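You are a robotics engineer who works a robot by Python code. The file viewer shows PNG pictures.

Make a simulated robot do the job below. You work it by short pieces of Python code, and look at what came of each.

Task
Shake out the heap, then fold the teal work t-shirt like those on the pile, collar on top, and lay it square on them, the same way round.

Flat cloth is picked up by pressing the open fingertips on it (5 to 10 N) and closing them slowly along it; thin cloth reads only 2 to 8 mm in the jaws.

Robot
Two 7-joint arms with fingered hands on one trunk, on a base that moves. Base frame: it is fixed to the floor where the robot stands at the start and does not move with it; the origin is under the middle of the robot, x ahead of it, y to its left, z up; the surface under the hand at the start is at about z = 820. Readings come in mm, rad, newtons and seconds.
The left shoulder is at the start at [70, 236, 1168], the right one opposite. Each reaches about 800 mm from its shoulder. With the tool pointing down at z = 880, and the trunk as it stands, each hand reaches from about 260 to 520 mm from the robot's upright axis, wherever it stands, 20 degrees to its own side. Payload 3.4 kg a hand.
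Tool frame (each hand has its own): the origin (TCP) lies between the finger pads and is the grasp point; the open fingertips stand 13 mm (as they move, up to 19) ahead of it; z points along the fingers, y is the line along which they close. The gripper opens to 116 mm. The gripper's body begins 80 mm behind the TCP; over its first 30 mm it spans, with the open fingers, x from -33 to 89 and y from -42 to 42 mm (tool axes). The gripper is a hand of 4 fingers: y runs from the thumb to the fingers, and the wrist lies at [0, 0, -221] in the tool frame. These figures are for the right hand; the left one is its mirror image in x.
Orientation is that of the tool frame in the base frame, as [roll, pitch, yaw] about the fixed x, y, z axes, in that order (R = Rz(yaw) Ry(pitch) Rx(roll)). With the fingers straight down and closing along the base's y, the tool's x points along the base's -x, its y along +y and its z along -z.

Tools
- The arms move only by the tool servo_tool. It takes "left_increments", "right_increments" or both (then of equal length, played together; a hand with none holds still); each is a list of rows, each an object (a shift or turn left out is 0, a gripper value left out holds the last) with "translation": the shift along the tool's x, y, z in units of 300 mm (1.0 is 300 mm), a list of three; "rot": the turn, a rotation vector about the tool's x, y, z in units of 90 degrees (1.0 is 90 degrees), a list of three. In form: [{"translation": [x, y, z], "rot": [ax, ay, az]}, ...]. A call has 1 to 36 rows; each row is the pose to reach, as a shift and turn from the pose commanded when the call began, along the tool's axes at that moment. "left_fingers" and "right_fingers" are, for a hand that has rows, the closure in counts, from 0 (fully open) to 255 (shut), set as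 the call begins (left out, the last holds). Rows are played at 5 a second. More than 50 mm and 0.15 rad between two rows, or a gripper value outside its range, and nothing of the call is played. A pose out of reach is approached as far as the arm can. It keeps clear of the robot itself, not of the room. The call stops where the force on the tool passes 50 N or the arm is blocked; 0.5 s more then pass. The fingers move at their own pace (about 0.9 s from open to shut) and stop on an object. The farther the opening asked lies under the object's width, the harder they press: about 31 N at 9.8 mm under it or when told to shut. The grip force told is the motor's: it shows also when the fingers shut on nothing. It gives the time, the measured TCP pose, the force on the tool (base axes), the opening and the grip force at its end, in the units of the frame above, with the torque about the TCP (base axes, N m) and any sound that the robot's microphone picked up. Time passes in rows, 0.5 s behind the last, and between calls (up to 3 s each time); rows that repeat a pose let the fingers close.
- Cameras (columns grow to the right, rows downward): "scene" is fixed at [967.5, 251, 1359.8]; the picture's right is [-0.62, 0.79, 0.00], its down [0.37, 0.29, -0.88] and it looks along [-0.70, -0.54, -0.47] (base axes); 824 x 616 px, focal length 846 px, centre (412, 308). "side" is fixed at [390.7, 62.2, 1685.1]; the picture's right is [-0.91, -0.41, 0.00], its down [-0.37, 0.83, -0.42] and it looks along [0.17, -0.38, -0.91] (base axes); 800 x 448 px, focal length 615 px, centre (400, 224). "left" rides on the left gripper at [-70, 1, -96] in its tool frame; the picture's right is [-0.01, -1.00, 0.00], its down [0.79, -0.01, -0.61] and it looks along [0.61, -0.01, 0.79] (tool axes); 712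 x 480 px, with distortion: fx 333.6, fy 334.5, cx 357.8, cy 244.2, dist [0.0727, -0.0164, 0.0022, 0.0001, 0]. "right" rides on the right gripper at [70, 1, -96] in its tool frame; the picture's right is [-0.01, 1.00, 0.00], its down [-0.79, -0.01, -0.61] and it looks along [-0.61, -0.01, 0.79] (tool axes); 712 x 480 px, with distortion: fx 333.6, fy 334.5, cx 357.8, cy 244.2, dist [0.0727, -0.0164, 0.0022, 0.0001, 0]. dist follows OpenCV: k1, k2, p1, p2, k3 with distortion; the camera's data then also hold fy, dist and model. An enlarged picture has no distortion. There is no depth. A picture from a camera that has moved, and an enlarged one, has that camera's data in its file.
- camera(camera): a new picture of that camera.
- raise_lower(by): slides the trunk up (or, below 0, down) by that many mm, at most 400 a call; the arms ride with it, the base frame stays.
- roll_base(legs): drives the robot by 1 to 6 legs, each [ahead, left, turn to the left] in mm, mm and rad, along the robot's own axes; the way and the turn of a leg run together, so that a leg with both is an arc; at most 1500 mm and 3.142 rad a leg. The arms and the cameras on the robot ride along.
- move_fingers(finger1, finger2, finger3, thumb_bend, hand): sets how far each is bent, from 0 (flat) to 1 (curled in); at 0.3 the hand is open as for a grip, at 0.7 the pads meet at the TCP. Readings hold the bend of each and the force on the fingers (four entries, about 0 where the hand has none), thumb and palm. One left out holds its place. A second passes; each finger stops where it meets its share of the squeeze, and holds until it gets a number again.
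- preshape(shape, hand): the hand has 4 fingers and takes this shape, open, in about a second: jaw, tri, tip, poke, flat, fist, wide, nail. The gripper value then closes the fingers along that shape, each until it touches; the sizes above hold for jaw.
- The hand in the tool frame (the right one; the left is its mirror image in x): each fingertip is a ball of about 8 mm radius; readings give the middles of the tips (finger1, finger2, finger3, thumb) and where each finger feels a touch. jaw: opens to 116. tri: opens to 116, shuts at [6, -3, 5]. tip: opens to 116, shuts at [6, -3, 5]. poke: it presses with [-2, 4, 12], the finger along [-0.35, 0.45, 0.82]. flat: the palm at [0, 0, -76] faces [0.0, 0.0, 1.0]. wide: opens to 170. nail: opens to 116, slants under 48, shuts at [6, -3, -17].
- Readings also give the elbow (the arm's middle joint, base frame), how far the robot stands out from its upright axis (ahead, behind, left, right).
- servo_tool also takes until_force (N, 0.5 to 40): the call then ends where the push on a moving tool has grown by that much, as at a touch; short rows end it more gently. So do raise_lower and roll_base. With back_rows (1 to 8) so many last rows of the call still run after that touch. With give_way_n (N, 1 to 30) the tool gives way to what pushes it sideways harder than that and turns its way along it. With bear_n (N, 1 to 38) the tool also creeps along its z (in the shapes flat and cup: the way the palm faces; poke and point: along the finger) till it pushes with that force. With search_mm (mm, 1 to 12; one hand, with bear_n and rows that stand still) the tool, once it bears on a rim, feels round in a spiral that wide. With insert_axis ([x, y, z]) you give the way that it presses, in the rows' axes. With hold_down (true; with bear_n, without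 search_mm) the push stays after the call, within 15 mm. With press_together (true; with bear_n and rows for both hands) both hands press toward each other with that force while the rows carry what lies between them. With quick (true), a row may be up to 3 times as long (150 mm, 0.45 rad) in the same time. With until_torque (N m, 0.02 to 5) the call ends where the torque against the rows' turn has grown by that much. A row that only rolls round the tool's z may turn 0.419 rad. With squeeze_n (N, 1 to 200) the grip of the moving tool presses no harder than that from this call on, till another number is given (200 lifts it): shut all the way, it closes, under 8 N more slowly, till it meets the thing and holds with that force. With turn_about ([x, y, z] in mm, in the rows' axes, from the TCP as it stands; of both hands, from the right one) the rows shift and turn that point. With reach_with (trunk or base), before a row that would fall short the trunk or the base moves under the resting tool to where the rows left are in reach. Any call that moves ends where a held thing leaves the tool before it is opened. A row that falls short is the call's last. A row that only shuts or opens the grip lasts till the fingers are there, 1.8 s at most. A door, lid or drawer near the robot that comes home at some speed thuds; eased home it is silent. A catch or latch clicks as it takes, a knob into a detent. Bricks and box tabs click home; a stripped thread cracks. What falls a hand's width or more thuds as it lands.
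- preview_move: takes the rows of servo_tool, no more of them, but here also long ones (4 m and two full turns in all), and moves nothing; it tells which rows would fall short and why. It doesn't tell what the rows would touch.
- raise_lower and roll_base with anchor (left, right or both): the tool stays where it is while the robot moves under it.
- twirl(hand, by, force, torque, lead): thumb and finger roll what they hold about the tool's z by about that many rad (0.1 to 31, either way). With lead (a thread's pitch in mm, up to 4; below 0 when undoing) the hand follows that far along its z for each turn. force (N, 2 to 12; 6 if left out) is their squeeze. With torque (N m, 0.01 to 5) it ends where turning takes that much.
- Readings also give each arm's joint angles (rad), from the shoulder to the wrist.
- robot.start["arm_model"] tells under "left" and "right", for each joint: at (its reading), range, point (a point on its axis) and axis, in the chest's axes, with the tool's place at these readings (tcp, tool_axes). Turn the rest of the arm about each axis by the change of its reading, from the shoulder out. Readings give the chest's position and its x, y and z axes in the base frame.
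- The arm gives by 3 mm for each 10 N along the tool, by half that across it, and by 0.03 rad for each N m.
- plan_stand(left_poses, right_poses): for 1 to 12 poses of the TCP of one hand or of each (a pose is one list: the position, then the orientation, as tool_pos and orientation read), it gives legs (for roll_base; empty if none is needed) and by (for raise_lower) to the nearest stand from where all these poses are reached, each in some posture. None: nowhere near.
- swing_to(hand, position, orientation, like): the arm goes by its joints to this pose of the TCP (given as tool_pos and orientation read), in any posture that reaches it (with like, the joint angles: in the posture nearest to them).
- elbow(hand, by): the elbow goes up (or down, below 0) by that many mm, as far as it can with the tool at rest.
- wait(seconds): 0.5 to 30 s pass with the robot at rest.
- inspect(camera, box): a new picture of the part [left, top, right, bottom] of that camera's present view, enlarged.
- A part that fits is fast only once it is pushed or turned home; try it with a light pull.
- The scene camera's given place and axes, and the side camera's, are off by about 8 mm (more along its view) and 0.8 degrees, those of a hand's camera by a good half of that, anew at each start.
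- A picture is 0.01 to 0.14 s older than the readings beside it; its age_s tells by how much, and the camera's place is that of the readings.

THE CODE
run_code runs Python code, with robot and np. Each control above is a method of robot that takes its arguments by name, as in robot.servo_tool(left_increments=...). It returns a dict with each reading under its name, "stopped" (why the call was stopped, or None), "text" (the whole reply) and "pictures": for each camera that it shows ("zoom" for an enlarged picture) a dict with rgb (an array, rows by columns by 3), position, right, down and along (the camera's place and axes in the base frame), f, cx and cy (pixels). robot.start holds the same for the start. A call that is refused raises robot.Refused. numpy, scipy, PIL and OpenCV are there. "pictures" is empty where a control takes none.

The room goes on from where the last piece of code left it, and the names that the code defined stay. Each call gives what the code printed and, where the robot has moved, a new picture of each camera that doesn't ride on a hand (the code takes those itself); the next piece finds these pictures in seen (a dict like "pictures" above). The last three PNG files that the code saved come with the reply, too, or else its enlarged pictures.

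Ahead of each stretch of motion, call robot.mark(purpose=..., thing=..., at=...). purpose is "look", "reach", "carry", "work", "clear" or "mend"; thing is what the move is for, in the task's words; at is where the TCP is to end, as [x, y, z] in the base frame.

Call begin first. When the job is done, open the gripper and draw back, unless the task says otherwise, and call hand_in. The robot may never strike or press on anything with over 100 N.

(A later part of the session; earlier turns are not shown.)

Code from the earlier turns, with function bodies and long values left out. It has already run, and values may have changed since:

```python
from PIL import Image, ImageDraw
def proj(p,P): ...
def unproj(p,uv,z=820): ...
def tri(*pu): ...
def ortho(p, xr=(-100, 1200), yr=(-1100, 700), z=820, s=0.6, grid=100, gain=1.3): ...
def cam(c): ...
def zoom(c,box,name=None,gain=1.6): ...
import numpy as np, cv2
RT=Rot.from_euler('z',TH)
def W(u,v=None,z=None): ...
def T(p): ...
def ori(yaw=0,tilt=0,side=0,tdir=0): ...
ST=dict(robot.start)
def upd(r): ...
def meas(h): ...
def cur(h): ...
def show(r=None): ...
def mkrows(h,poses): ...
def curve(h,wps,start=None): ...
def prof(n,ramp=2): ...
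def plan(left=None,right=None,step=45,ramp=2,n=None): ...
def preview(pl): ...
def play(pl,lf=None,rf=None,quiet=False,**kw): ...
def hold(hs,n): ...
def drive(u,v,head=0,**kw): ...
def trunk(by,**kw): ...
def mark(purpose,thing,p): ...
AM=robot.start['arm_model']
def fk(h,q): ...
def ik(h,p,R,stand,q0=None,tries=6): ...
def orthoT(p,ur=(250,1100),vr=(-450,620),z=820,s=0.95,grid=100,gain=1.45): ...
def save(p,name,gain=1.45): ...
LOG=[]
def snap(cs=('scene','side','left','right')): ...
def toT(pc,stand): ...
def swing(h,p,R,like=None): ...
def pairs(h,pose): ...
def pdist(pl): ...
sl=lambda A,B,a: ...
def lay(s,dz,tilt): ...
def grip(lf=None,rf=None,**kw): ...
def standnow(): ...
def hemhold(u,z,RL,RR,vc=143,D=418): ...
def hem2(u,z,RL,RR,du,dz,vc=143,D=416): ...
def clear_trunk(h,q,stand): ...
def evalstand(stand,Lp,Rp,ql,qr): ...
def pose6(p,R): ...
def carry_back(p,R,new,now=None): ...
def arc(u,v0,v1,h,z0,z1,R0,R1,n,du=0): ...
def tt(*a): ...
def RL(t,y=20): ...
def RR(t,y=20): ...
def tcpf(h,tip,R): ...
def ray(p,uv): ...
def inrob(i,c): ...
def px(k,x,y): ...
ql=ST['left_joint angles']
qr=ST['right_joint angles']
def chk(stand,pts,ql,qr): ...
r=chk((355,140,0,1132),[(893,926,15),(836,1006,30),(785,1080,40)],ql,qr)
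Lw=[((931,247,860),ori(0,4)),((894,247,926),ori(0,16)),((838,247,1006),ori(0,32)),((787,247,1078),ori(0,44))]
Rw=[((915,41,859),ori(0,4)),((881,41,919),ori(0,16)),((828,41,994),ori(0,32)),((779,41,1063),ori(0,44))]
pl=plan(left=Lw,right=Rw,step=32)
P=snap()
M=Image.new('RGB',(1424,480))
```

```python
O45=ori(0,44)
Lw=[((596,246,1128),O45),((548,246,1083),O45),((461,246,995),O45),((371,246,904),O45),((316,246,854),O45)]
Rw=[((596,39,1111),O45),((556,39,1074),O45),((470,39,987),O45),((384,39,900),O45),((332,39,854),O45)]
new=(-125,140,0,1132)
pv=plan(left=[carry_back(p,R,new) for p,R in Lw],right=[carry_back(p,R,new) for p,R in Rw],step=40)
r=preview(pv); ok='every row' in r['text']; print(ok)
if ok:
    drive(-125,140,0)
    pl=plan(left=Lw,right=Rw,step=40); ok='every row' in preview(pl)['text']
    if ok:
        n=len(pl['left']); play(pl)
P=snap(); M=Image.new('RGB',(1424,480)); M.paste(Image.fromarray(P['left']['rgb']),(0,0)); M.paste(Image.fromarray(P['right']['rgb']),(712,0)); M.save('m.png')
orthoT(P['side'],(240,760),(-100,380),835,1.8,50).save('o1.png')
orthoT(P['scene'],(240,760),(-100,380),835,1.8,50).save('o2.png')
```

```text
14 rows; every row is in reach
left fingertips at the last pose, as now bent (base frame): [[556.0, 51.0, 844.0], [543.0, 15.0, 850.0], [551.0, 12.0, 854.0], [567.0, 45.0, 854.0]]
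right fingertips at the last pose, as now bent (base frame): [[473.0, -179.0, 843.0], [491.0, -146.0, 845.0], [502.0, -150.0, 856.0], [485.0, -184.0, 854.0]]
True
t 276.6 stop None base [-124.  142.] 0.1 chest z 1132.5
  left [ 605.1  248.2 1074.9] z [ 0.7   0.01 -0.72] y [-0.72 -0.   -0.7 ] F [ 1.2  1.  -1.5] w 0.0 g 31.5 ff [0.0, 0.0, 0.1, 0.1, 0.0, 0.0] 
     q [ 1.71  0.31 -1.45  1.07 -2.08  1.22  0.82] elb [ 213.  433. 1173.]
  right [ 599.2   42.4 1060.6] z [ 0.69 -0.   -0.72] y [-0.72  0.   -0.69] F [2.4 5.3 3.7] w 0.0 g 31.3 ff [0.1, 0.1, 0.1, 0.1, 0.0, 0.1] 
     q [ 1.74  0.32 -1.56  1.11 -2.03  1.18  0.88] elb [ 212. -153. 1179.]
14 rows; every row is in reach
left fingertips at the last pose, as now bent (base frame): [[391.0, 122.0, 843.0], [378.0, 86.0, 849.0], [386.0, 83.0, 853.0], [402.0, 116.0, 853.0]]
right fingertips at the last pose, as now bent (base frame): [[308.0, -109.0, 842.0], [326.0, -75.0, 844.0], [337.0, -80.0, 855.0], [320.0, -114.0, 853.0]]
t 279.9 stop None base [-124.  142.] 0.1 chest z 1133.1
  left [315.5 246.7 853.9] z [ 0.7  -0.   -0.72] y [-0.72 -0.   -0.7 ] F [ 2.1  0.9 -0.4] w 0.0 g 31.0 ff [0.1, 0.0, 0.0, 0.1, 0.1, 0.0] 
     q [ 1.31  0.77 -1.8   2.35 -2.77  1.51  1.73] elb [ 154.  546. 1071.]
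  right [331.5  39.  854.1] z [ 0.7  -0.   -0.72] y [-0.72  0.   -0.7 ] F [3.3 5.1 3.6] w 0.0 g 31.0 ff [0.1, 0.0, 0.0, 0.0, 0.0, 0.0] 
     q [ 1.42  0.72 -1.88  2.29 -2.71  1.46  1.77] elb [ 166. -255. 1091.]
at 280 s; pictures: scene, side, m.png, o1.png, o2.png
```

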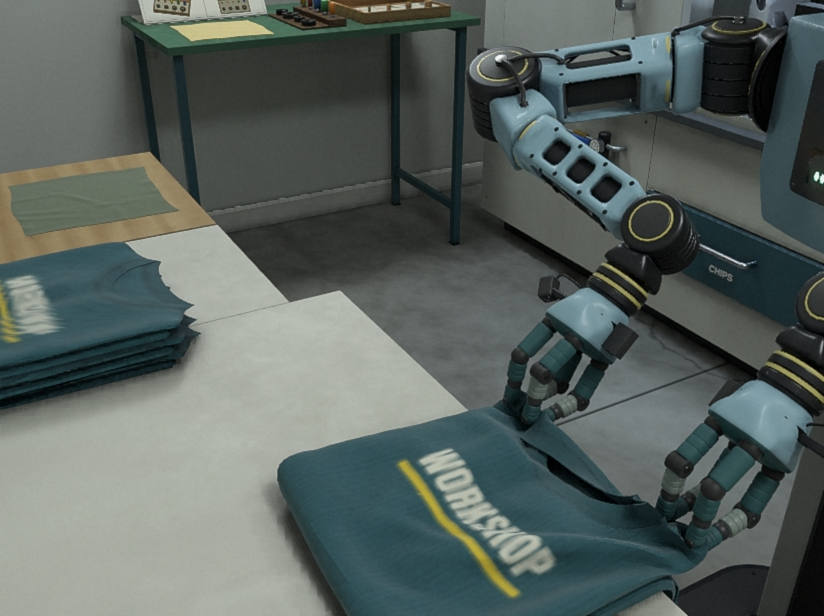

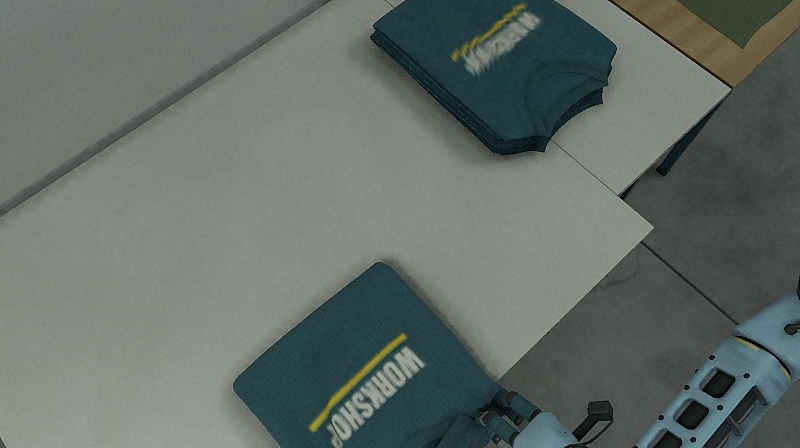

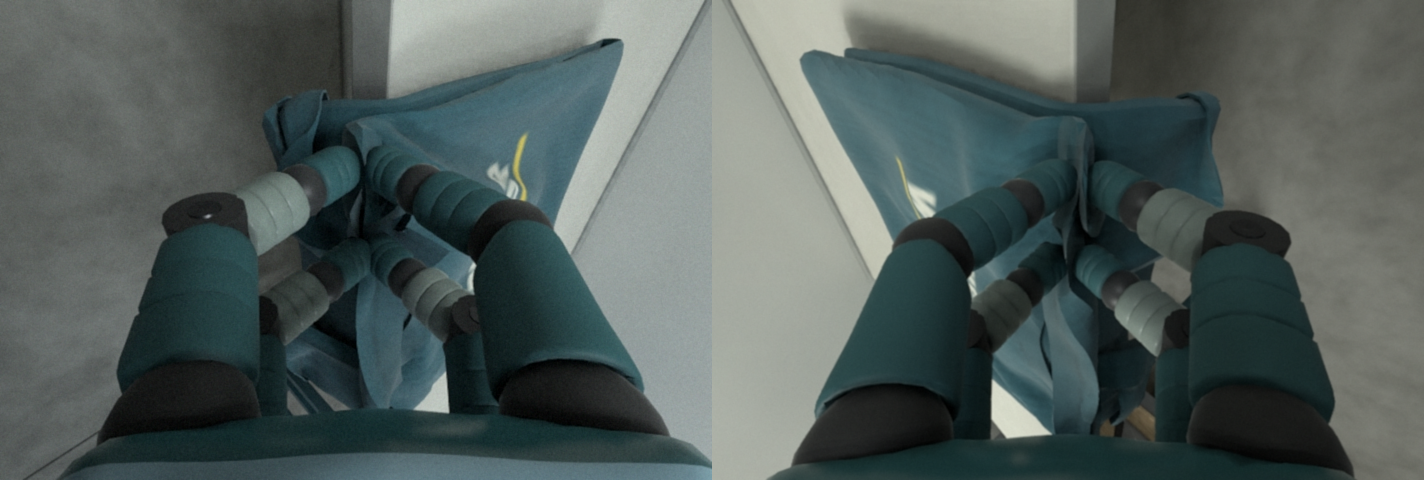

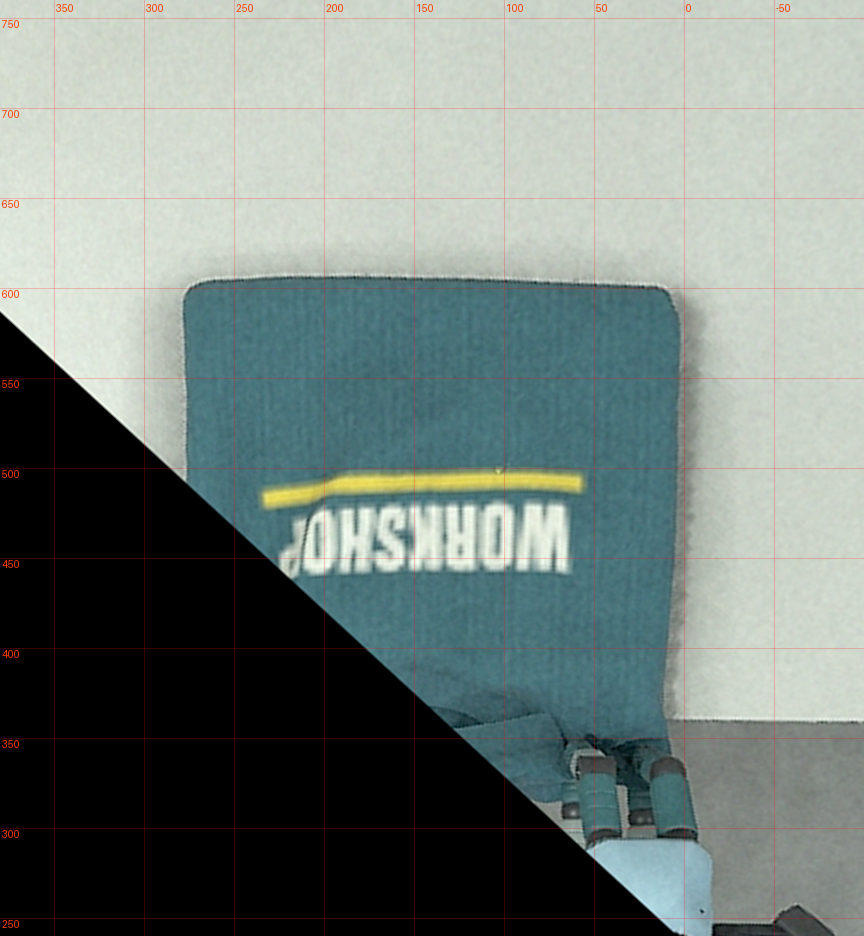

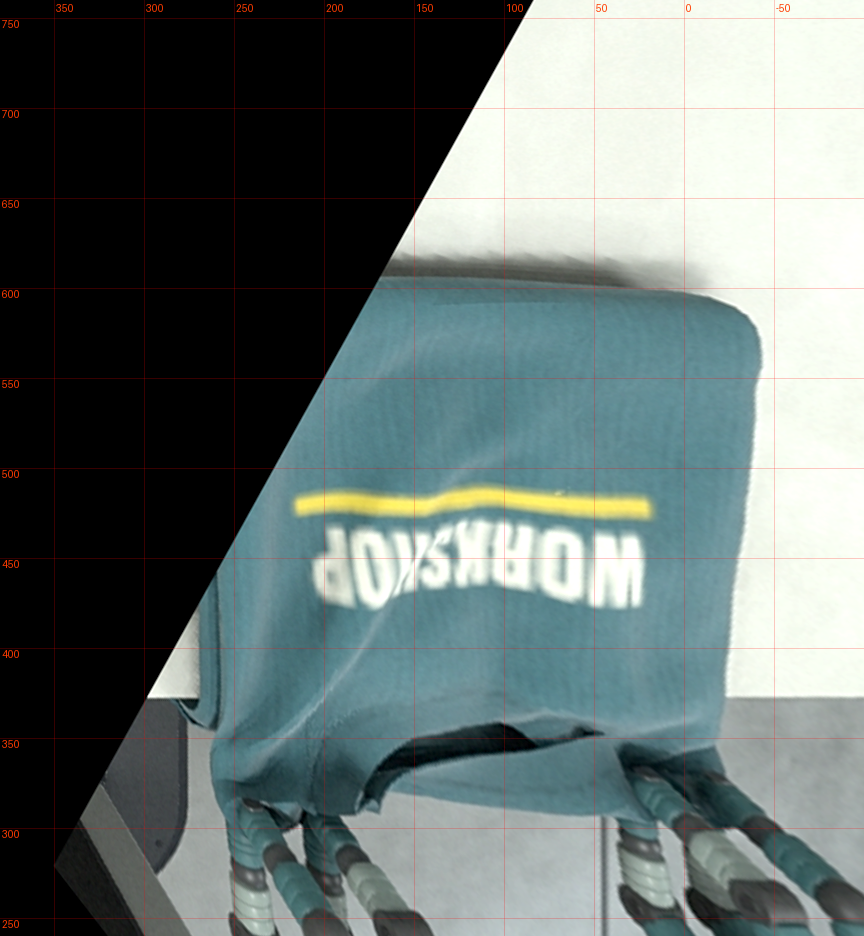

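```python
orthoT(P['side'],(520,1040),(-640,-160),873,1.8,50).save('o1.png')
zs=zoom('scene',[260,380,740,616],'z1.png',1.5)
M=Image.new('RGB',(1424,480)); a=zoom('left',[240,20,640,290],'t1.png',1.4); b=zoom('right',[70,20,540,290],'t2.png',1.4)
M.paste(Image.open('t1.png'),(0,0)); M.paste(Image.open('t2.png'),(712,0)); M.save('m.png')
import os; os.remove('t1.png'); os.remove('t2.png')
```

```text
at 281 s; pictures: o1.png, z1.png, m.png
```

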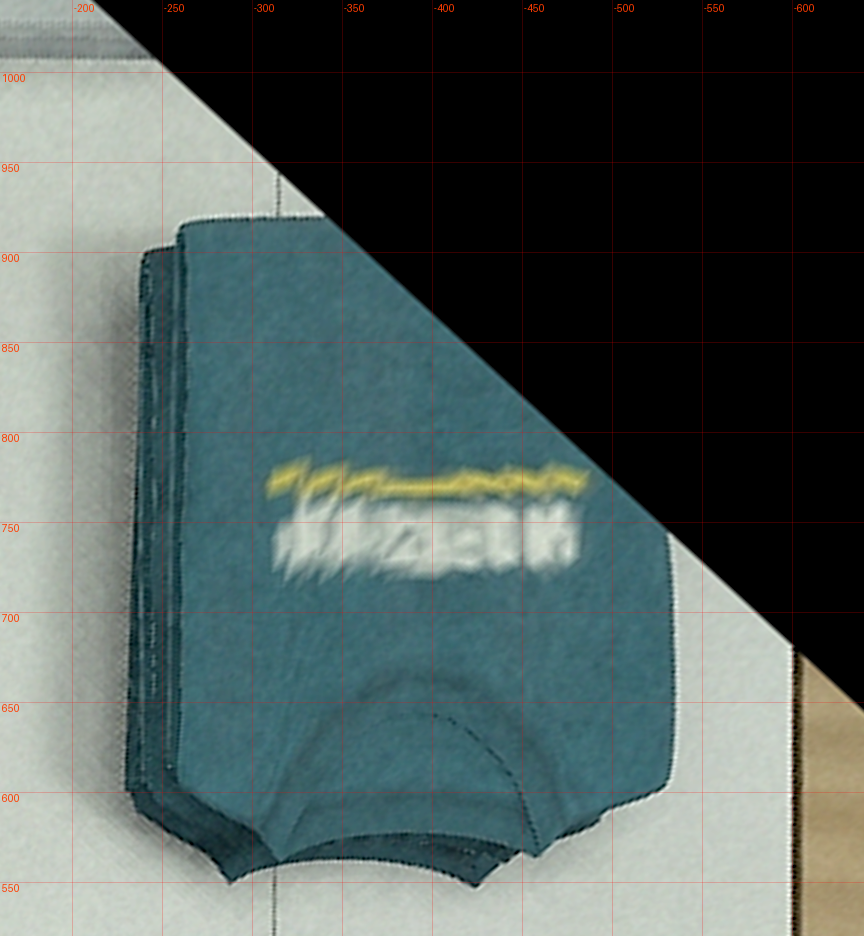

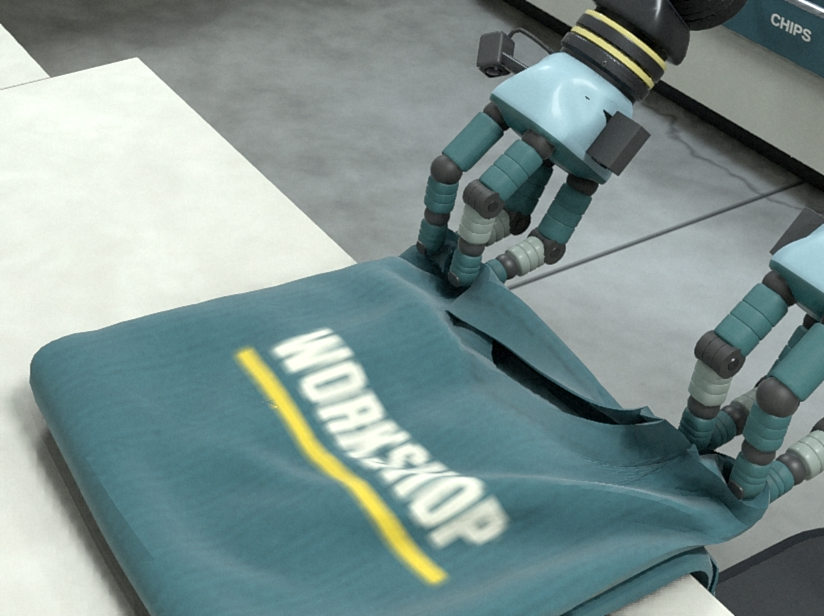

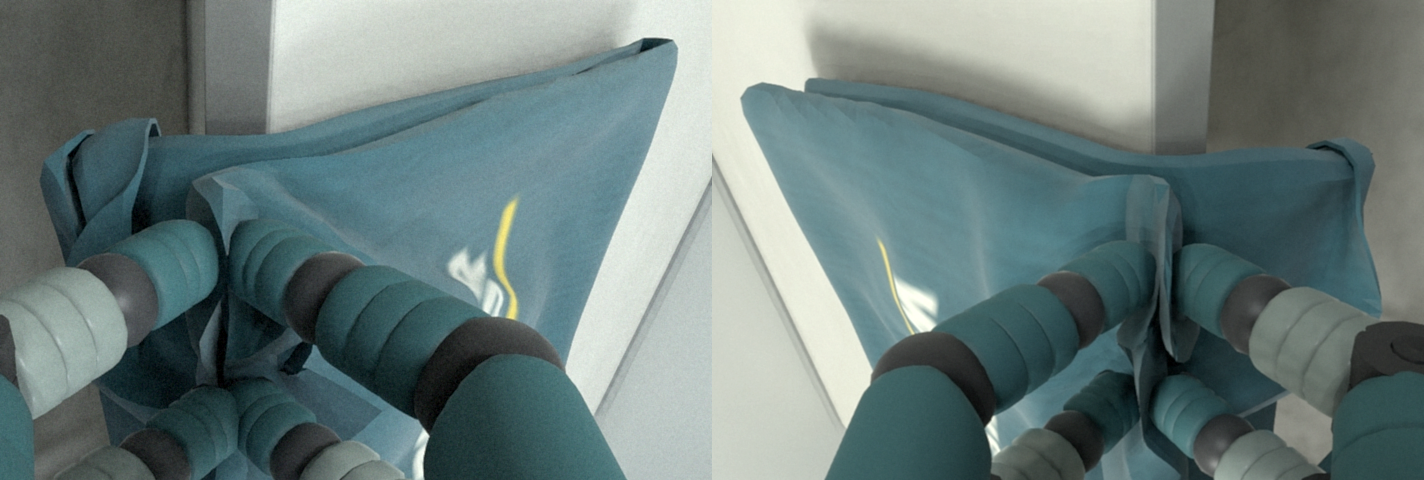

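```python
def orthoV(p,v,ur=(250,680),zr=(700,920),s=2.5,grid=20,gain=1.4):
    Wd=int((ur[1]-ur[0])*s);H=int((zr[1]-zr[0])*s)
    Z,U=np.meshgrid(zr[1]-np.arange(H)/s,ur[0]+np.arange(Wd)/s,indexing='ij')
    Pp=RT.apply(np.stack([U,np.full_like(U,v),Z],-1).reshape(-1,3)).reshape(H,Wd,3)
    uv=proj(p,Pp).astype(np.float32)
    im=cv2.remap(np.ascontiguousarray(p['rgb']),uv[...,0],uv[...,1],cv2.INTER_CUBIC)
    im=(255*np.clip(im/255*gain,0,1)**0.8).astype(np.uint8); I=Image.fromarray(im);D=ImageDraw.Draw(I,'RGBA')
    for z in np.arange(np.ceil(zr[0]/grid)*grid,zr[1],grid): y=(zr[1]-z)*s;D.line([(0,y),(Wd,y)],fill=(255,0,0,50));D.text((2,y),str(int(z)),fill=(255,60,0,255))
    for u in np.arange(np.ceil(ur[0]/grid)*grid,ur[1],grid): x=(u-ur[0])*s;D.line([(x,0),(x,H)],fill=(255,0,0,50));D.text((x+2,2),str(int(u)),fill=(255,60,0,255))
    return I
def stack(ims,name):
    M=Image.new('RGB',(max(i.width for i in ims),sum(i.height for i in ims)));y=0
    for i in ims: M.paste(i,(0,y));y+=i.height
    M.save(name)
stack([orthoV(P['left'],277),orthoV(P['right'],7)],'m.png')
Pb=LOG[-2][1]
stack([Image.fromarray(Pb['scene']['rgb']).crop((424,380,824,616)).resize((1000,590)),Image.fromarray(P['scene']['rgb']).crop((424,380,824,616)).resize((1000,590))],'m2.png')
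```

```text
at 281 s; pictures: m.png, m2.png
```

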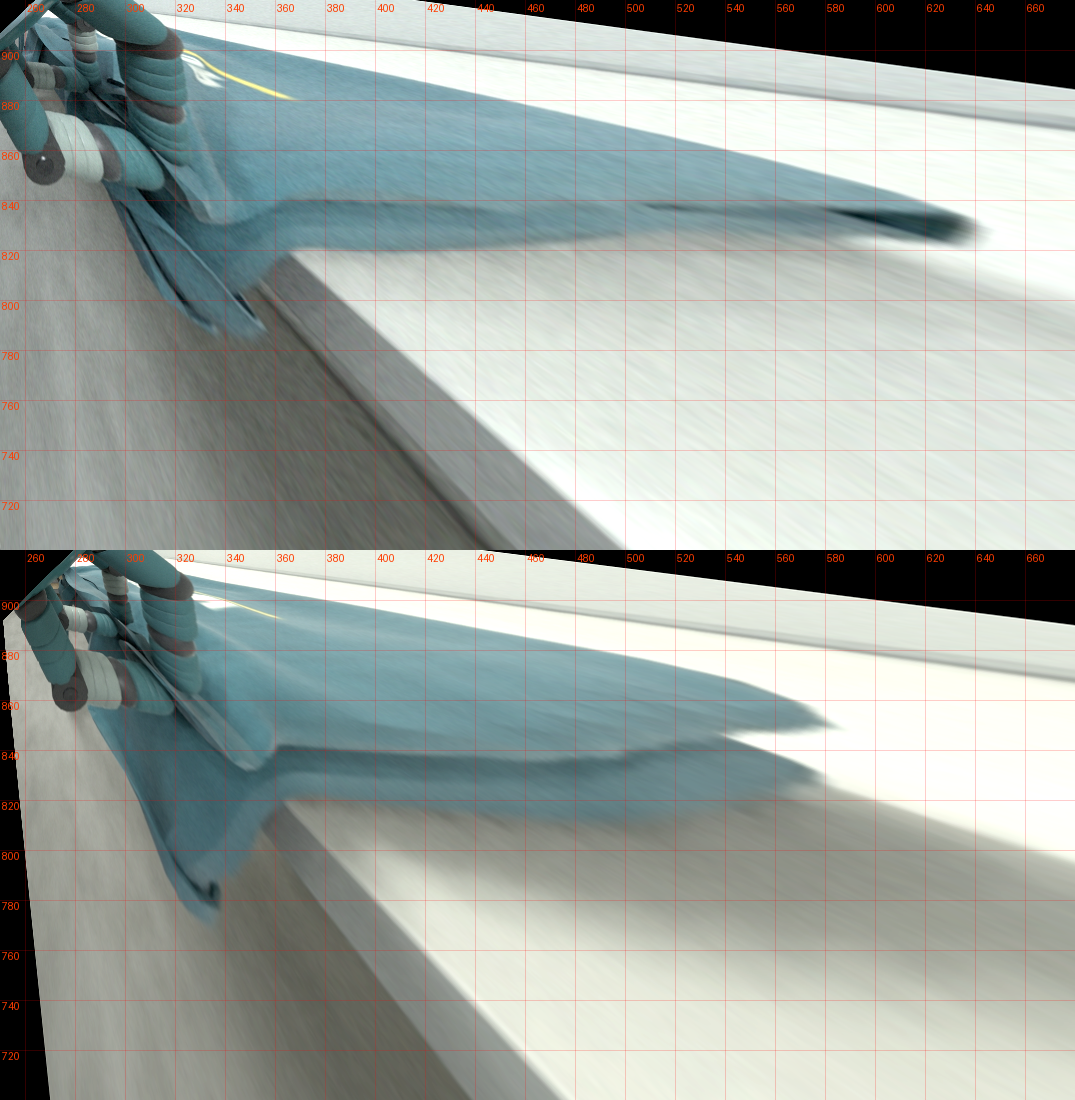

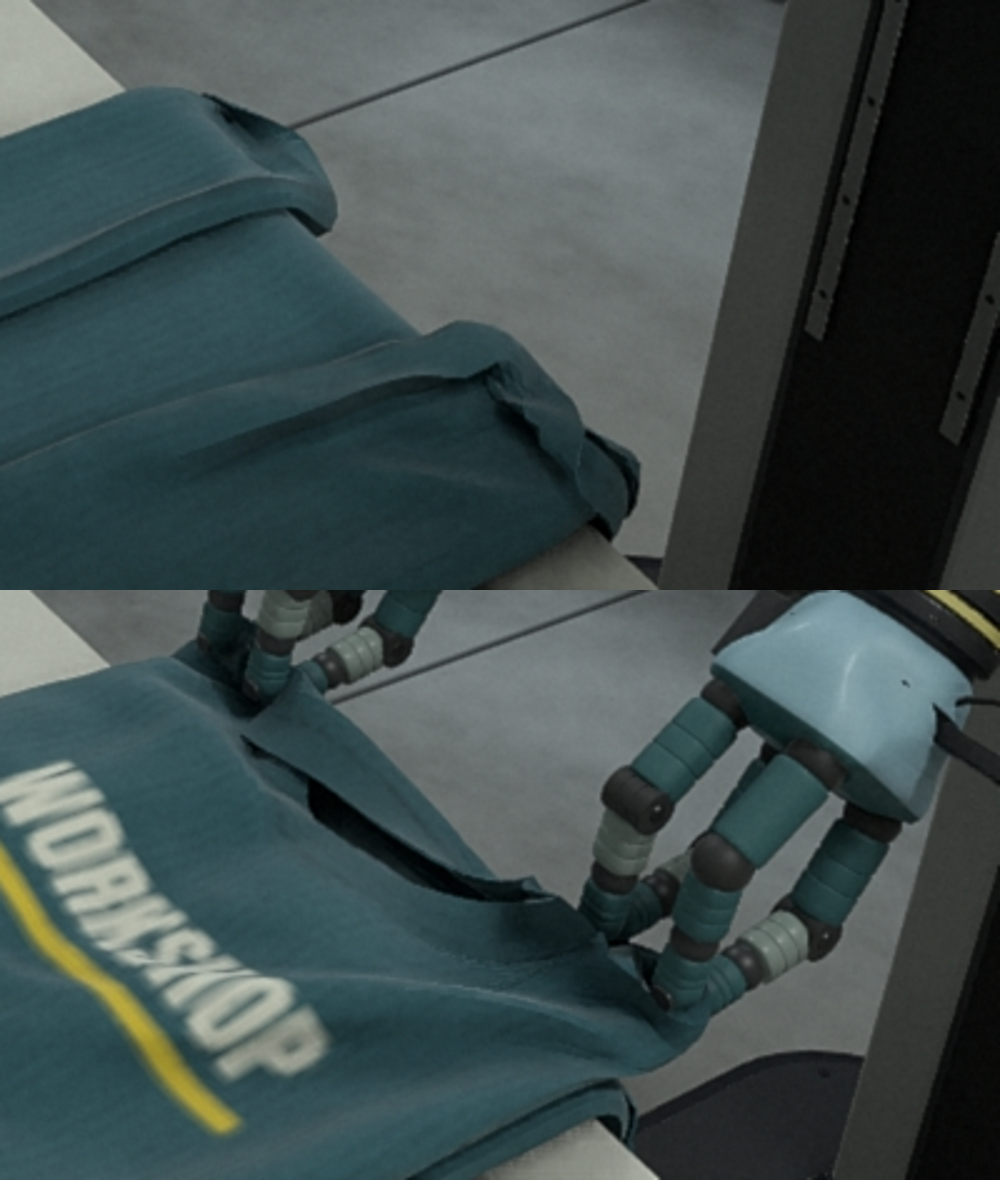

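```python
def crop(p,box,s,gain=1.8):
    im=Image.fromarray((255*np.clip(p['rgb']/255*gain,0,1)**0.8).astype(np.uint8)).crop(box); return im.resize((int(im.width*s),int(im.height*s)),Image.LANCZOS)
M=Image.new('RGB',(1400,1000))
M.paste(crop(Pb['scene'],(470,400,570,480),7),(0,0)); M.paste(crop(Pb['side'],(440,368,540,448),7),(700,0))
M.paste(crop(P['scene'],(470,390,570,450),7),(0,570)); M.paste(crop(P['side'],(440,388,540,448),7),(700,570)); M.save('m.png')
for nm,X in(('before?',(335,5,790)),('after?',(333,5,775))): print(nm,proj(Pb['scene'],W(*X)[None]),proj(Pb['side'],W(*X)[None]))
# print ends and fold corners, scene+side
for nm,a,b in(('stripe R',(401,462),(405,337)),('stripe L',(516,596),(311,429))):
    X,e=tri((P['scene'],a),(P['side'],b)); print(nm,T(X).round(),e)
```

```text
before? [[509.60446895 447.15352162]] [[506.60125463 398.71490104]]
after? [[510.36392287 457.54449953]] [[505.97502665 401.42702858]]
stripe R [490.  58. 863.] [7.7, 7.7]
stripe L [484. 230. 848.] [4.3, 4.3]
at 281 s; pictures: m.png
```

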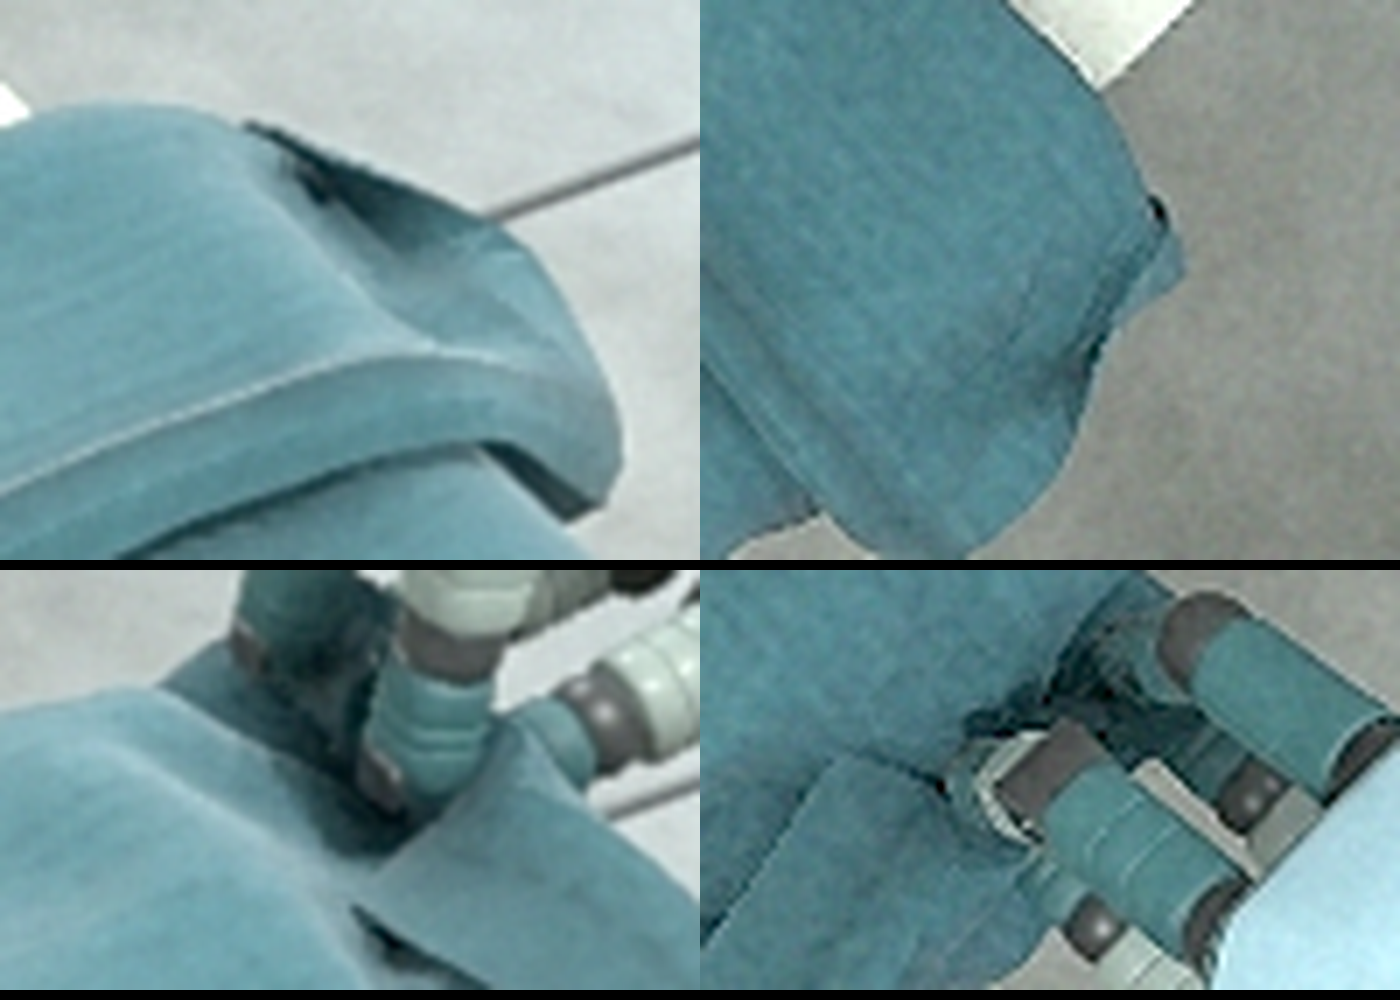

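```python
ql=ST['left_joint angles'];qr=ST['right_joint angles']
def track(h,stand,poses,q,sub=4):
    out=[];prev=None
    for p,R in poses:
        steps=[(p,R)] if prev is None else [(np.array(prev[0])+(np.array(p)-prev[0])*a,sl(prev[1],R,a)) for a in np.linspace(0,1,sub+1)[1:]]
        em=0
        for pp,RR_ in steps:
            e,q=ik(h,pp,RR_,stand,q0=q,tries=1); em=max(em,e)
        _,_,pts=fk(h,q); out.append((int(np.linalg.norm(pts[5]-pts[1])),int(clear_trunk(h,q,stand)),int(em),[float(x) for x in q[[2,4,5,6]]])); prev=(np.array(p,float),R)
    return out,q
for ax in(-260,-320,-380):
  for cz in(900,1000,1132):
    p0=np.array([316+ax+124,246,854+cz-1132.]); p0[2]=854
    poses=[(p0,ori(0,44)),((270,246,815),ori(0,80)),((350,246,815),ori(0,80)),((390,246,920),ori(0,70))]
    o,q=track('left',(ax,140,0,cz),poses,ql); print(ax,cz,o)
```

```text
-260 900 [(276, 97, 0, [-1.26, -1.99, 1.79, 1.49]), (279, 124, 0, [-2.31, -2.83, 1.47, 2.2]), (349, 169, 0, [-2.37, -2.83, 1.22, 2.22]), (404, 177, 0, [-2.26, -2.25, 0.9, 1.73])]
-260 1000 [(251, 96, 0, [-1.49, -2.31, 1.67, 1.6]), (314, 124, 10, [-2.54, -2.83, 1.55, 2.56]), (380, 181, 14, [-2.54, -2.83, 1.3, 2.47]), (393, 185, 4, [-2.48, -2.52, 0.88, 2.15])]
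-260 1132 [(279, 97, 0, [-1.8, -2.76, 1.51, 1.72]), (393, 146, 40, [-2.54, -2.83, 1.61, 2.56]), (449, 195, 41, [-2.54, -2.83, 1.34, 2.47]), (416, 207, 30, [-2.53, -2.83, 1.02, 2.38])]
-320 900 [(276, 97, 0, [-1.26, -1.99, 1.79, 1.49]), (330, 159, 0, [-2.37, -2.83, 1.28, 2.22]), (406, 204, 0, [-2.38, -2.83, 1.06, 2.19]), (460, 214, 0, [-2.3, -2.18, 0.76, 1.64])]
-320 1000 [(251, 96, 0, [-1.49, -2.31, 1.67, 1.6]), (363, 169, 14, [-2.54, -2.83, 1.36, 2.49]), (432, 214, 14, [-2.54, -2.83, 1.12, 2.41]), (451, 223, 3, [-2.52, -2.46, 0.72, 2.09])]
-320 1132 [(279, 97, 0, [-1.8, -2.76, 1.51, 1.72]), (434, 184, 41, [-2.54, -2.83, 1.41, 2.49]), (494, 224, 40, [-2.54, -2.83, 1.13, 2.41]), (470, 240, 27, [-2.53, -2.79, 0.83, 2.31])]
-380 900 [(276, 97, 0, [-1.26, -1.99, 1.79, 1.49]), (387, 193, 0, [-2.38, -2.83, 1.11, 2.2]), (461, 239, 0, [-2.38, -2.81, 0.88, 2.15]), (517, 257, 0, [-2.28, -2.05, 0.64, 1.42])]
-380 1000 [(251, 96, 0, [-1.49, -2.31, 1.67, 1.6]), (414, 203, 14, [-2.54, -2.83, 1.18, 2.43]), (485, 247, 14, [-2.54, -2.83, 0.92, 2.36]), (507, 262, 1, [-2.54, -2.33, 0.56, 1.93])]
-380 1132 [(279, 97, 0, [-1.8, -2.76, 1.51, 1.72]), (478, 215, 39, [-2.54, -2.83, 1.2, 2.43]), (542, 252, 38, [-2.54, -2.83, 0.88, 2.34]), (525, 274, 22, [-2.53, -2.7, 0.62, 2.21])]
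at 281 s; pictures: none, as the robot has not moved
```

```python
def pose6(p,R): return [float(x) for x in W(p)]+[float(x) for x in R.as_euler('xyz')]
print(robot.plan_stand(left_poses=[pose6((350,246,815),ori(0,90))],right_poses=[pose6((350,40,815),ori(0,90))]))
print(robot.plan_stand(left_poses=[pose6((100,246,250),ori(0,0))]))
for ax in(-280,-340):
  for cz in(760,820,880):
    p0=np.array([316+ax+124,246,854.])
    poses=[(p0,ori(0,44)),((270,246,812),ori(0,90)),((352,246,812),ori(0,90)),((338,246,840),ori(0,90)),((400,246,950),ori(0,70)),((480,246,1050),ori(0,60))]
    o,q=track('left',(ax,140,0,cz),poses,ql); print(ax,cz,o)
```

```text
{'stopped': None, 'text': 'legs: []\nby: 0.0', 'legs': [], 'by': 0.0, 'pictures': {}}
{'stopped': None, 'text': 'legs: [[-75.0, 0.0, 0.0]]\nby: -300.0', 'legs': [[-75.0, 0.0, 0.0]], 'by': -300.0, 'pictures': {}}
-280 760 [(356, 120, 0, [-1.05, -1.75, 1.96, 1.3]), (294, 139, 0, [-1.88, -2.83, 1.46, 1.77]), (367, 177, 0, [-2.06, -2.83, 1.21, 1.87]), (360, 166, 0, [-2.02, -2.75, 1.21, 1.82]), (498, 202, 0, [-1.79, -1.93, 1.07, 1.03]), (579, 239, 51, [-1.58, -1.7, 1.02, 0.33])]
-280 820 [(316, 98, 0, [-1.12, -1.82, 1.89, 1.39]), (289, 124, 0, [-2.36, -2.83, 1.43, 2.25]), (363, 164, 0, [-2.5, -2.83, 1.18, 2.37]), (351, 150, 0, [-2.48, -2.77, 1.16, 2.33]), (468, 181, 0, [-2.31, -1.78, 0.76, 1.34]), (579, 247, 26, [-1.95, -1.35, 1.01, 0.34])]
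-280 880 [(284, 96, 0, [-1.17, -1.97, 1.85, 1.45]), (296, 124, 3, [-2.54, -2.83, 1.49, 2.54]), (372, 173, 10, [-2.54, -2.83, 1.27, 2.46]), (354, 159, 8, [-2.54, -2.83, 1.26, 2.45]), (445, 177, 0, [-2.45, -1.95, 0.67, 1.63]), (579, 258, 4, [-2.11, -1.21, 1.0, 0.36])]
-340 760 [(356, 120, 0, [-1.05, -1.75, 1.96, 1.3]), (347, 165, 0, [-2.02, -2.83, 1.27, 1.85]), (424, 210, 0, [-2.12, -2.83, 1.04, 1.91]), (414, 197, 0, [-2.1, -2.76, 1.04, 1.85]), (547, 238, 0, [-1.83, -1.82, 0.94, 0.83]), (579, 252, 87, [-1.6, -1.72, 0.84, 0.33])]
-340 820 [(316, 98, 0, [-1.12, -1.82, 1.89, 1.39]), (342, 152, 0, [-2.47, -2.83, 1.24, 2.34]), (420, 202, 0, [-2.54, -2.83, 1.02, 2.39]), (408, 187, 0, [-2.52, -2.78, 1.0, 2.35]), (520, 225, 0, [-2.31, -1.65, 0.69, 1.12]), (579, 260, 64, [-2.06, -1.27, 0.81, 0.35])]
-340 880 [(284, 96, 0, [-1.17, -1.97, 1.85, 1.45]), (351, 160, 9, [-2.54, -2.83, 1.33, 2.48]), (428, 211, 12, [-2.54, -2.83, 1.11, 2.41]), (410, 197, 11, [-2.54, -2.83, 1.1, 2.41]), (500, 226, 0, [-2.42, -1.84, 0.61, 1.41]), (579, 271, 43, [-1.94, -1.42, 0.82, 0.37])]
at 281 s; pictures: scene, side
```

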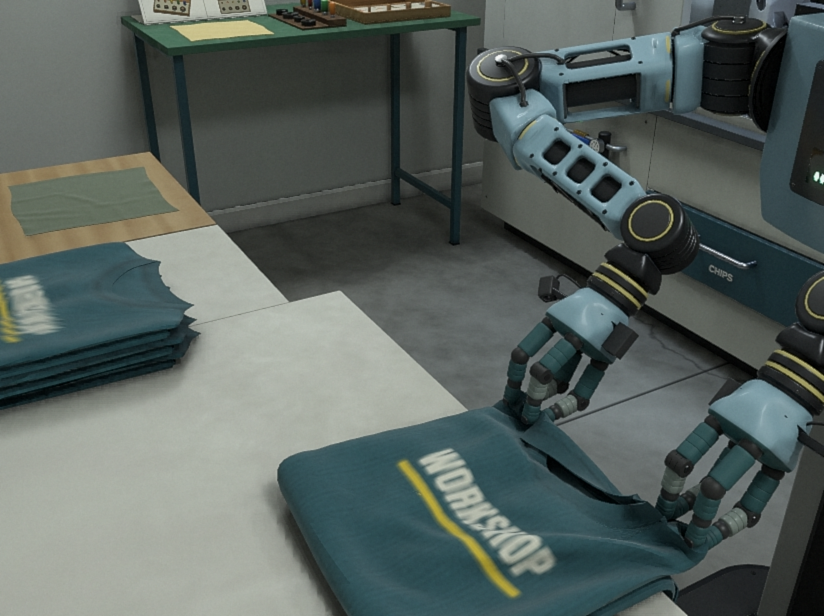

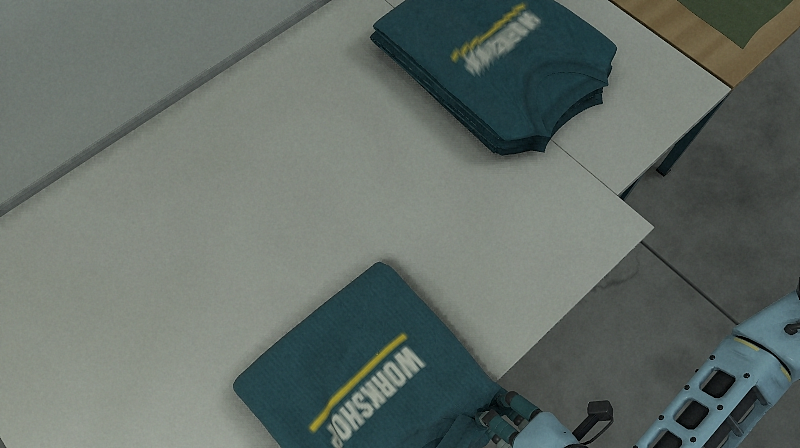

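```python
import re
def pv(stand,Lw,Rw,step=40):
    pl=plan(left=[carry_back(p,R,stand) for p,R in Lw],right=[carry_back(p,R,stand) for p,R in Rw],step=step)
    n=len(pl['left']); idx=np.unique(np.linspace(0,n-1,min(n,36)).round().astype(int))
    r=robot.preview_move(**{h+'_increments':mkrows(h,[ps[i] for i in idx]) for h,ps in pl.items()})
    return n,re.sub(r'(left|right) fingertips[^\n]*\n?','',r['text'])
for ax,cz in((-124,1132),(-280,1132),(-280,950),(-280,850),(-280,800)):
    w=lambda v:[((270,v,812),ori(0,90)),((352,v,812),ori(0,90)),((338,v,840),ori(0,90))]
    print(ax,cz,pv((ax,140,0,cz),w(246),w(40)))
rng=np.random.default_rng(1);lo,hi=np.array(AM['left']['range']).T
for stand in((-200,140,0,1132),(-280,140,0,1050)):
    S=[]
    for k in range(40):
        e,q=ik('left',(345,246,815),ori(0,90),stand,q0=rng.uniform(lo,hi),tries=1)
        if e<1: _,_,pts=fk('left',q); S.append((q.tolist(),(pts[3]+[stand[0],stand[1],stand[3]]).round().tolist()))
    print(stand); [print('  ',s) for s in sorted(S,key=lambda s:s[1][2])]
```

```text
-124 1132 (12, 'left hand would fall short: row 4, 5, 6, 7, 8, 9, 10, 11, 12 (row 4: joint 3, 5 at its end (1 is at the shoulder); short by 6.0 mm and 0.052 rad; another posture of the arm reaches the last pose; with reach_with the robot looks for a place from which the rows are in reach)\nright hand would fall short: row 5, 6, 7, 8, 9, 10, 11, 12 (row 5: joint 3, 5 at its end (1 is at the shoulder); short by 10.0 mm and 0.122 rad; another posture of the arm reaches the last pose; with reach_with the robot looks for a place from which the rows are in reach)\n')
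-280 1132 (12, 'left hand would fall short: row 4, 5, 6, 7, 8, 9, 10, 11, 12 (row 4: joint 3, 5 at its end (1 is at the shoulder); short by 8.0 mm and 0.052 rad; another posture of the arm reaches the last pose; with reach_with the robot looks for a place from which the rows are in reach)\nright hand would fall short: row 4, 5, 6, 7, 8, 9, 10, 11, 12 (row 4: joint 3, 5 at its end (1 is at the shoulder); short by 4.0 mm and 0.035 rad; another posture of the arm reaches the last pose; with reach_with the robot looks for a place from which the rows are in reach)\n')
-280 950 (12, 'left hand would fall short: row 7, 8, 9, 10, 11, 12 (row 7: joint 3, 5 at its end (1 is at the shoulder); short by 5.0 mm and 0.017 rad; another posture of the arm reaches the last pose; with reach_with the robot looks for a place from which the rows are in reach)\nright hand would fall short: row 8, 9, 10, 11, 12 (row 8: joint 3, 5 at its end (1 is at the shoulder); short by 18.0 mm and 0.087 rad; another posture of the arm reaches the last pose; with reach_with the robot looks for a place from which the rows are in reach)\n')
-280 850 (13, 'every row is in reach\n')
-280 800 (14, 'left hand would fall short: row 5 (row 5: joint 4 at its end (1 is at the shoulder); short by 10.0 mm and 0.017 rad; another posture of the arm reaches the last pose; with reach_with the robot looks for a place from which the rows are in reach)\n')
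(-200, 140, 0, 1132)
   ([-0.13, 0.12, -0.51, 1.69, -1.62, -0.52, -1.48], [-143.0, 396.0, 858.0])
   ([-0.18, 0.02, -0.42, 1.69, 1.41, 0.42, 1.69], [-155.0, 371.0, 858.0])
   ([-0.2, -0.03, -0.37, 1.69, -1.81, -0.37, -1.43], [-160.0, 358.0, 859.0])
   ([-0.1, 0.17, -0.57, 1.69, -1.56, -0.58, -1.48], [-135.0, 408.0, 859.0])
   ([-0.05, 0.23, -0.63, 1.69, 1.65, 0.65, 1.67], [-123.0, 423.0, 861.0])
   ([-0.24, -0.16, -0.28, 1.69, -2.05, -0.26, -1.29], [-169.0, 325.0, 864.0])
   ([0.01, 0.31, -0.73, 1.69, 1.73, 0.74, 1.69], [-108.0, 442.0, 866.0])
   ([-0.25, -0.2, -0.24, 1.69, -2.17, -0.23, -1.21], [-171.0, 316.0, 867.0])
   ([-0.26, -0.24, -0.21, 1.69, 0.83, 0.2, 2.04], [-173.0, 306.0, 869.0])
   ([-0.28, -0.33, -0.14, 1.69, -2.83, -0.15, -0.66], [-176.0, 284.0, 877.0])
   ([-0.28, -0.34, -0.13, 1.69, 0.25, 0.15, 2.53], [-176.0, 282.0, 877.0])
   ([-0.29, -0.37, -0.11, 1.69, 0.04, 0.14, 2.72], [-178.0, 275.0, 881.0])
   ([0.29, 0.51, -1.1, 1.69, 1.95, 1.02, 1.78], [-48.0, 488.0, 895.0])
   ([0.32, 0.52, -1.14, 1.69, -1.17, -1.05, -1.34], [-42.0, 490.0, 898.0])
   ([0.48, 0.57, -1.34, 1.69, -1.07, -1.17, -1.28], [-13.0, 501.0, 918.0])
   ([0.52, 0.58, -1.39, 1.69, -1.04, -1.19, -1.26], [-7.0, 503.0, 923.0])
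   ([0.69, 0.59, -1.59, 1.69, 2.2, 1.3, 1.95], [22.0, 505.0, 944.0])
   ([0.84, 0.57, -1.78, 1.69, -0.84, -1.39, -1.11], [46.0, 501.0, 964.0])
   ([0.92, 0.56, -1.87, 1.69, -0.79, -1.43, -1.07], [58.0, 499.0, 976.0])
   ([1.23, 0.41, -2.27, 1.69, -0.52, -1.61, -0.85], [106.0, 466.0, 1028.0])
   ([1.32, 0.32, -2.4, 1.69, -0.4, -1.66, -0.75], [119.0, 445.0, 1046.0])
   ([1.32, 0.32, -2.39, 1.69, -0.41, -1.66, -0.75], [120.0, 444.0, 1046.0])
(-280, 140, 0, 1050)
   ([0.07, -0.08, -0.34, 1.68, 2.06, 0.39, 1.0], [-166.0, 345.0, 781.0])
   ([0.06, -0.11, -0.31, 1.68, -1.08, -0.36, -2.18], [-169.0, 338.0, 781.0])
   ([0.09, -0.04, -0.37, 1.68, 2.05, 0.42, 1.05], [-161.0, 356.0, 781.0])
   ([0.14, 0.09, -0.49, 1.68, -1.08, -0.54, -1.96], [-149.0, 388.0, 783.0])
   ([0.14, 0.09, -0.48, 1.68, -1.08, -0.53, -1.97], [-149.0, 388.0, 783.0])
   ([0.03, -0.2, -0.24, 1.68, -1.04, -0.28, -2.32], [-176.0, 316.0, 784.0])
   ([0.16, 0.13, -0.52, 1.68, -1.07, -0.57, -1.93], [-144.0, 398.0, 785.0])
   ([0.17, 0.14, -0.54, 1.68, -1.06, -0.59, -1.92], [-142.0, 400.0, 785.0])
   ([0.18, 0.15, -0.55, 1.68, -1.06, -0.59, -1.91], [-139.0, 403.0, 786.0])
   ([0.2, 0.18, -0.58, 1.68, -1.05, -0.62, -1.88], [-135.0, 410.0, 788.0])
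   ([0.0, -0.37, -0.11, 1.68, -0.76, -0.16, -2.76], [-184.0, 275.0, 796.0])
   ([0.28, 0.29, -0.71, 1.68, 2.13, 0.73, 1.37], [-117.0, 437.0, 799.0])
   ([0.31, 0.32, -0.75, 1.68, -0.99, -0.76, -1.75], [-111.0, 444.0, 804.0])
   ([0.34, 0.35, -0.79, 1.68, 2.16, 0.79, 1.42], [-105.0, 451.0, 808.0])
   ([0.35, 0.36, -0.81, 1.68, -0.97, -0.8, -1.71], [-103.0, 454.0, 810.0])
   ([0.37, 0.37, -0.83, 1.68, -0.96, -0.82, -1.7], [-99.0, 456.0, 812.0])
   ([0.38, 0.39, -0.85, 1.68, 2.19, 0.83, 1.46], [-98.0, 461.0, 815.0])
   ([0.48, 0.46, -0.98, 1.68, -0.91, -0.91, -1.6], [-80.0, 477.0, 831.0])
   ([0.52, 0.48, -1.04, 1.68, 2.26, 0.94, 1.57], [-74.0, 481.0, 837.0])
   ([0.74, 0.56, -1.31, 1.68, 2.37, 1.08, 1.72], [-41.0, 499.0, 873.0])
   ([1.13, 0.57, -1.79, 1.68, -0.58, -1.27, -1.17], [7.0, 501.0, 940.0])
   ([1.18, 0.56, -1.85, 1.68, -0.55, -1.29, -1.14], [12.0, 499.0, 949.0])
   ([1.3, 0.52, -2.0, 1.68, -0.47, -1.34, -1.04], [25.0, 490.0, 972.0])
   ([1.33, 0.51, -2.04, 1.68, -0.45, -1.35, -1.02], [28.0, 488.0, 978.0])
   ([1.38, 0.48, -2.11, 1.68, -0.41, -1.37, -0.97], [34.0, 481.0, 988.0])
at 281 s; pictures: scene, side
```

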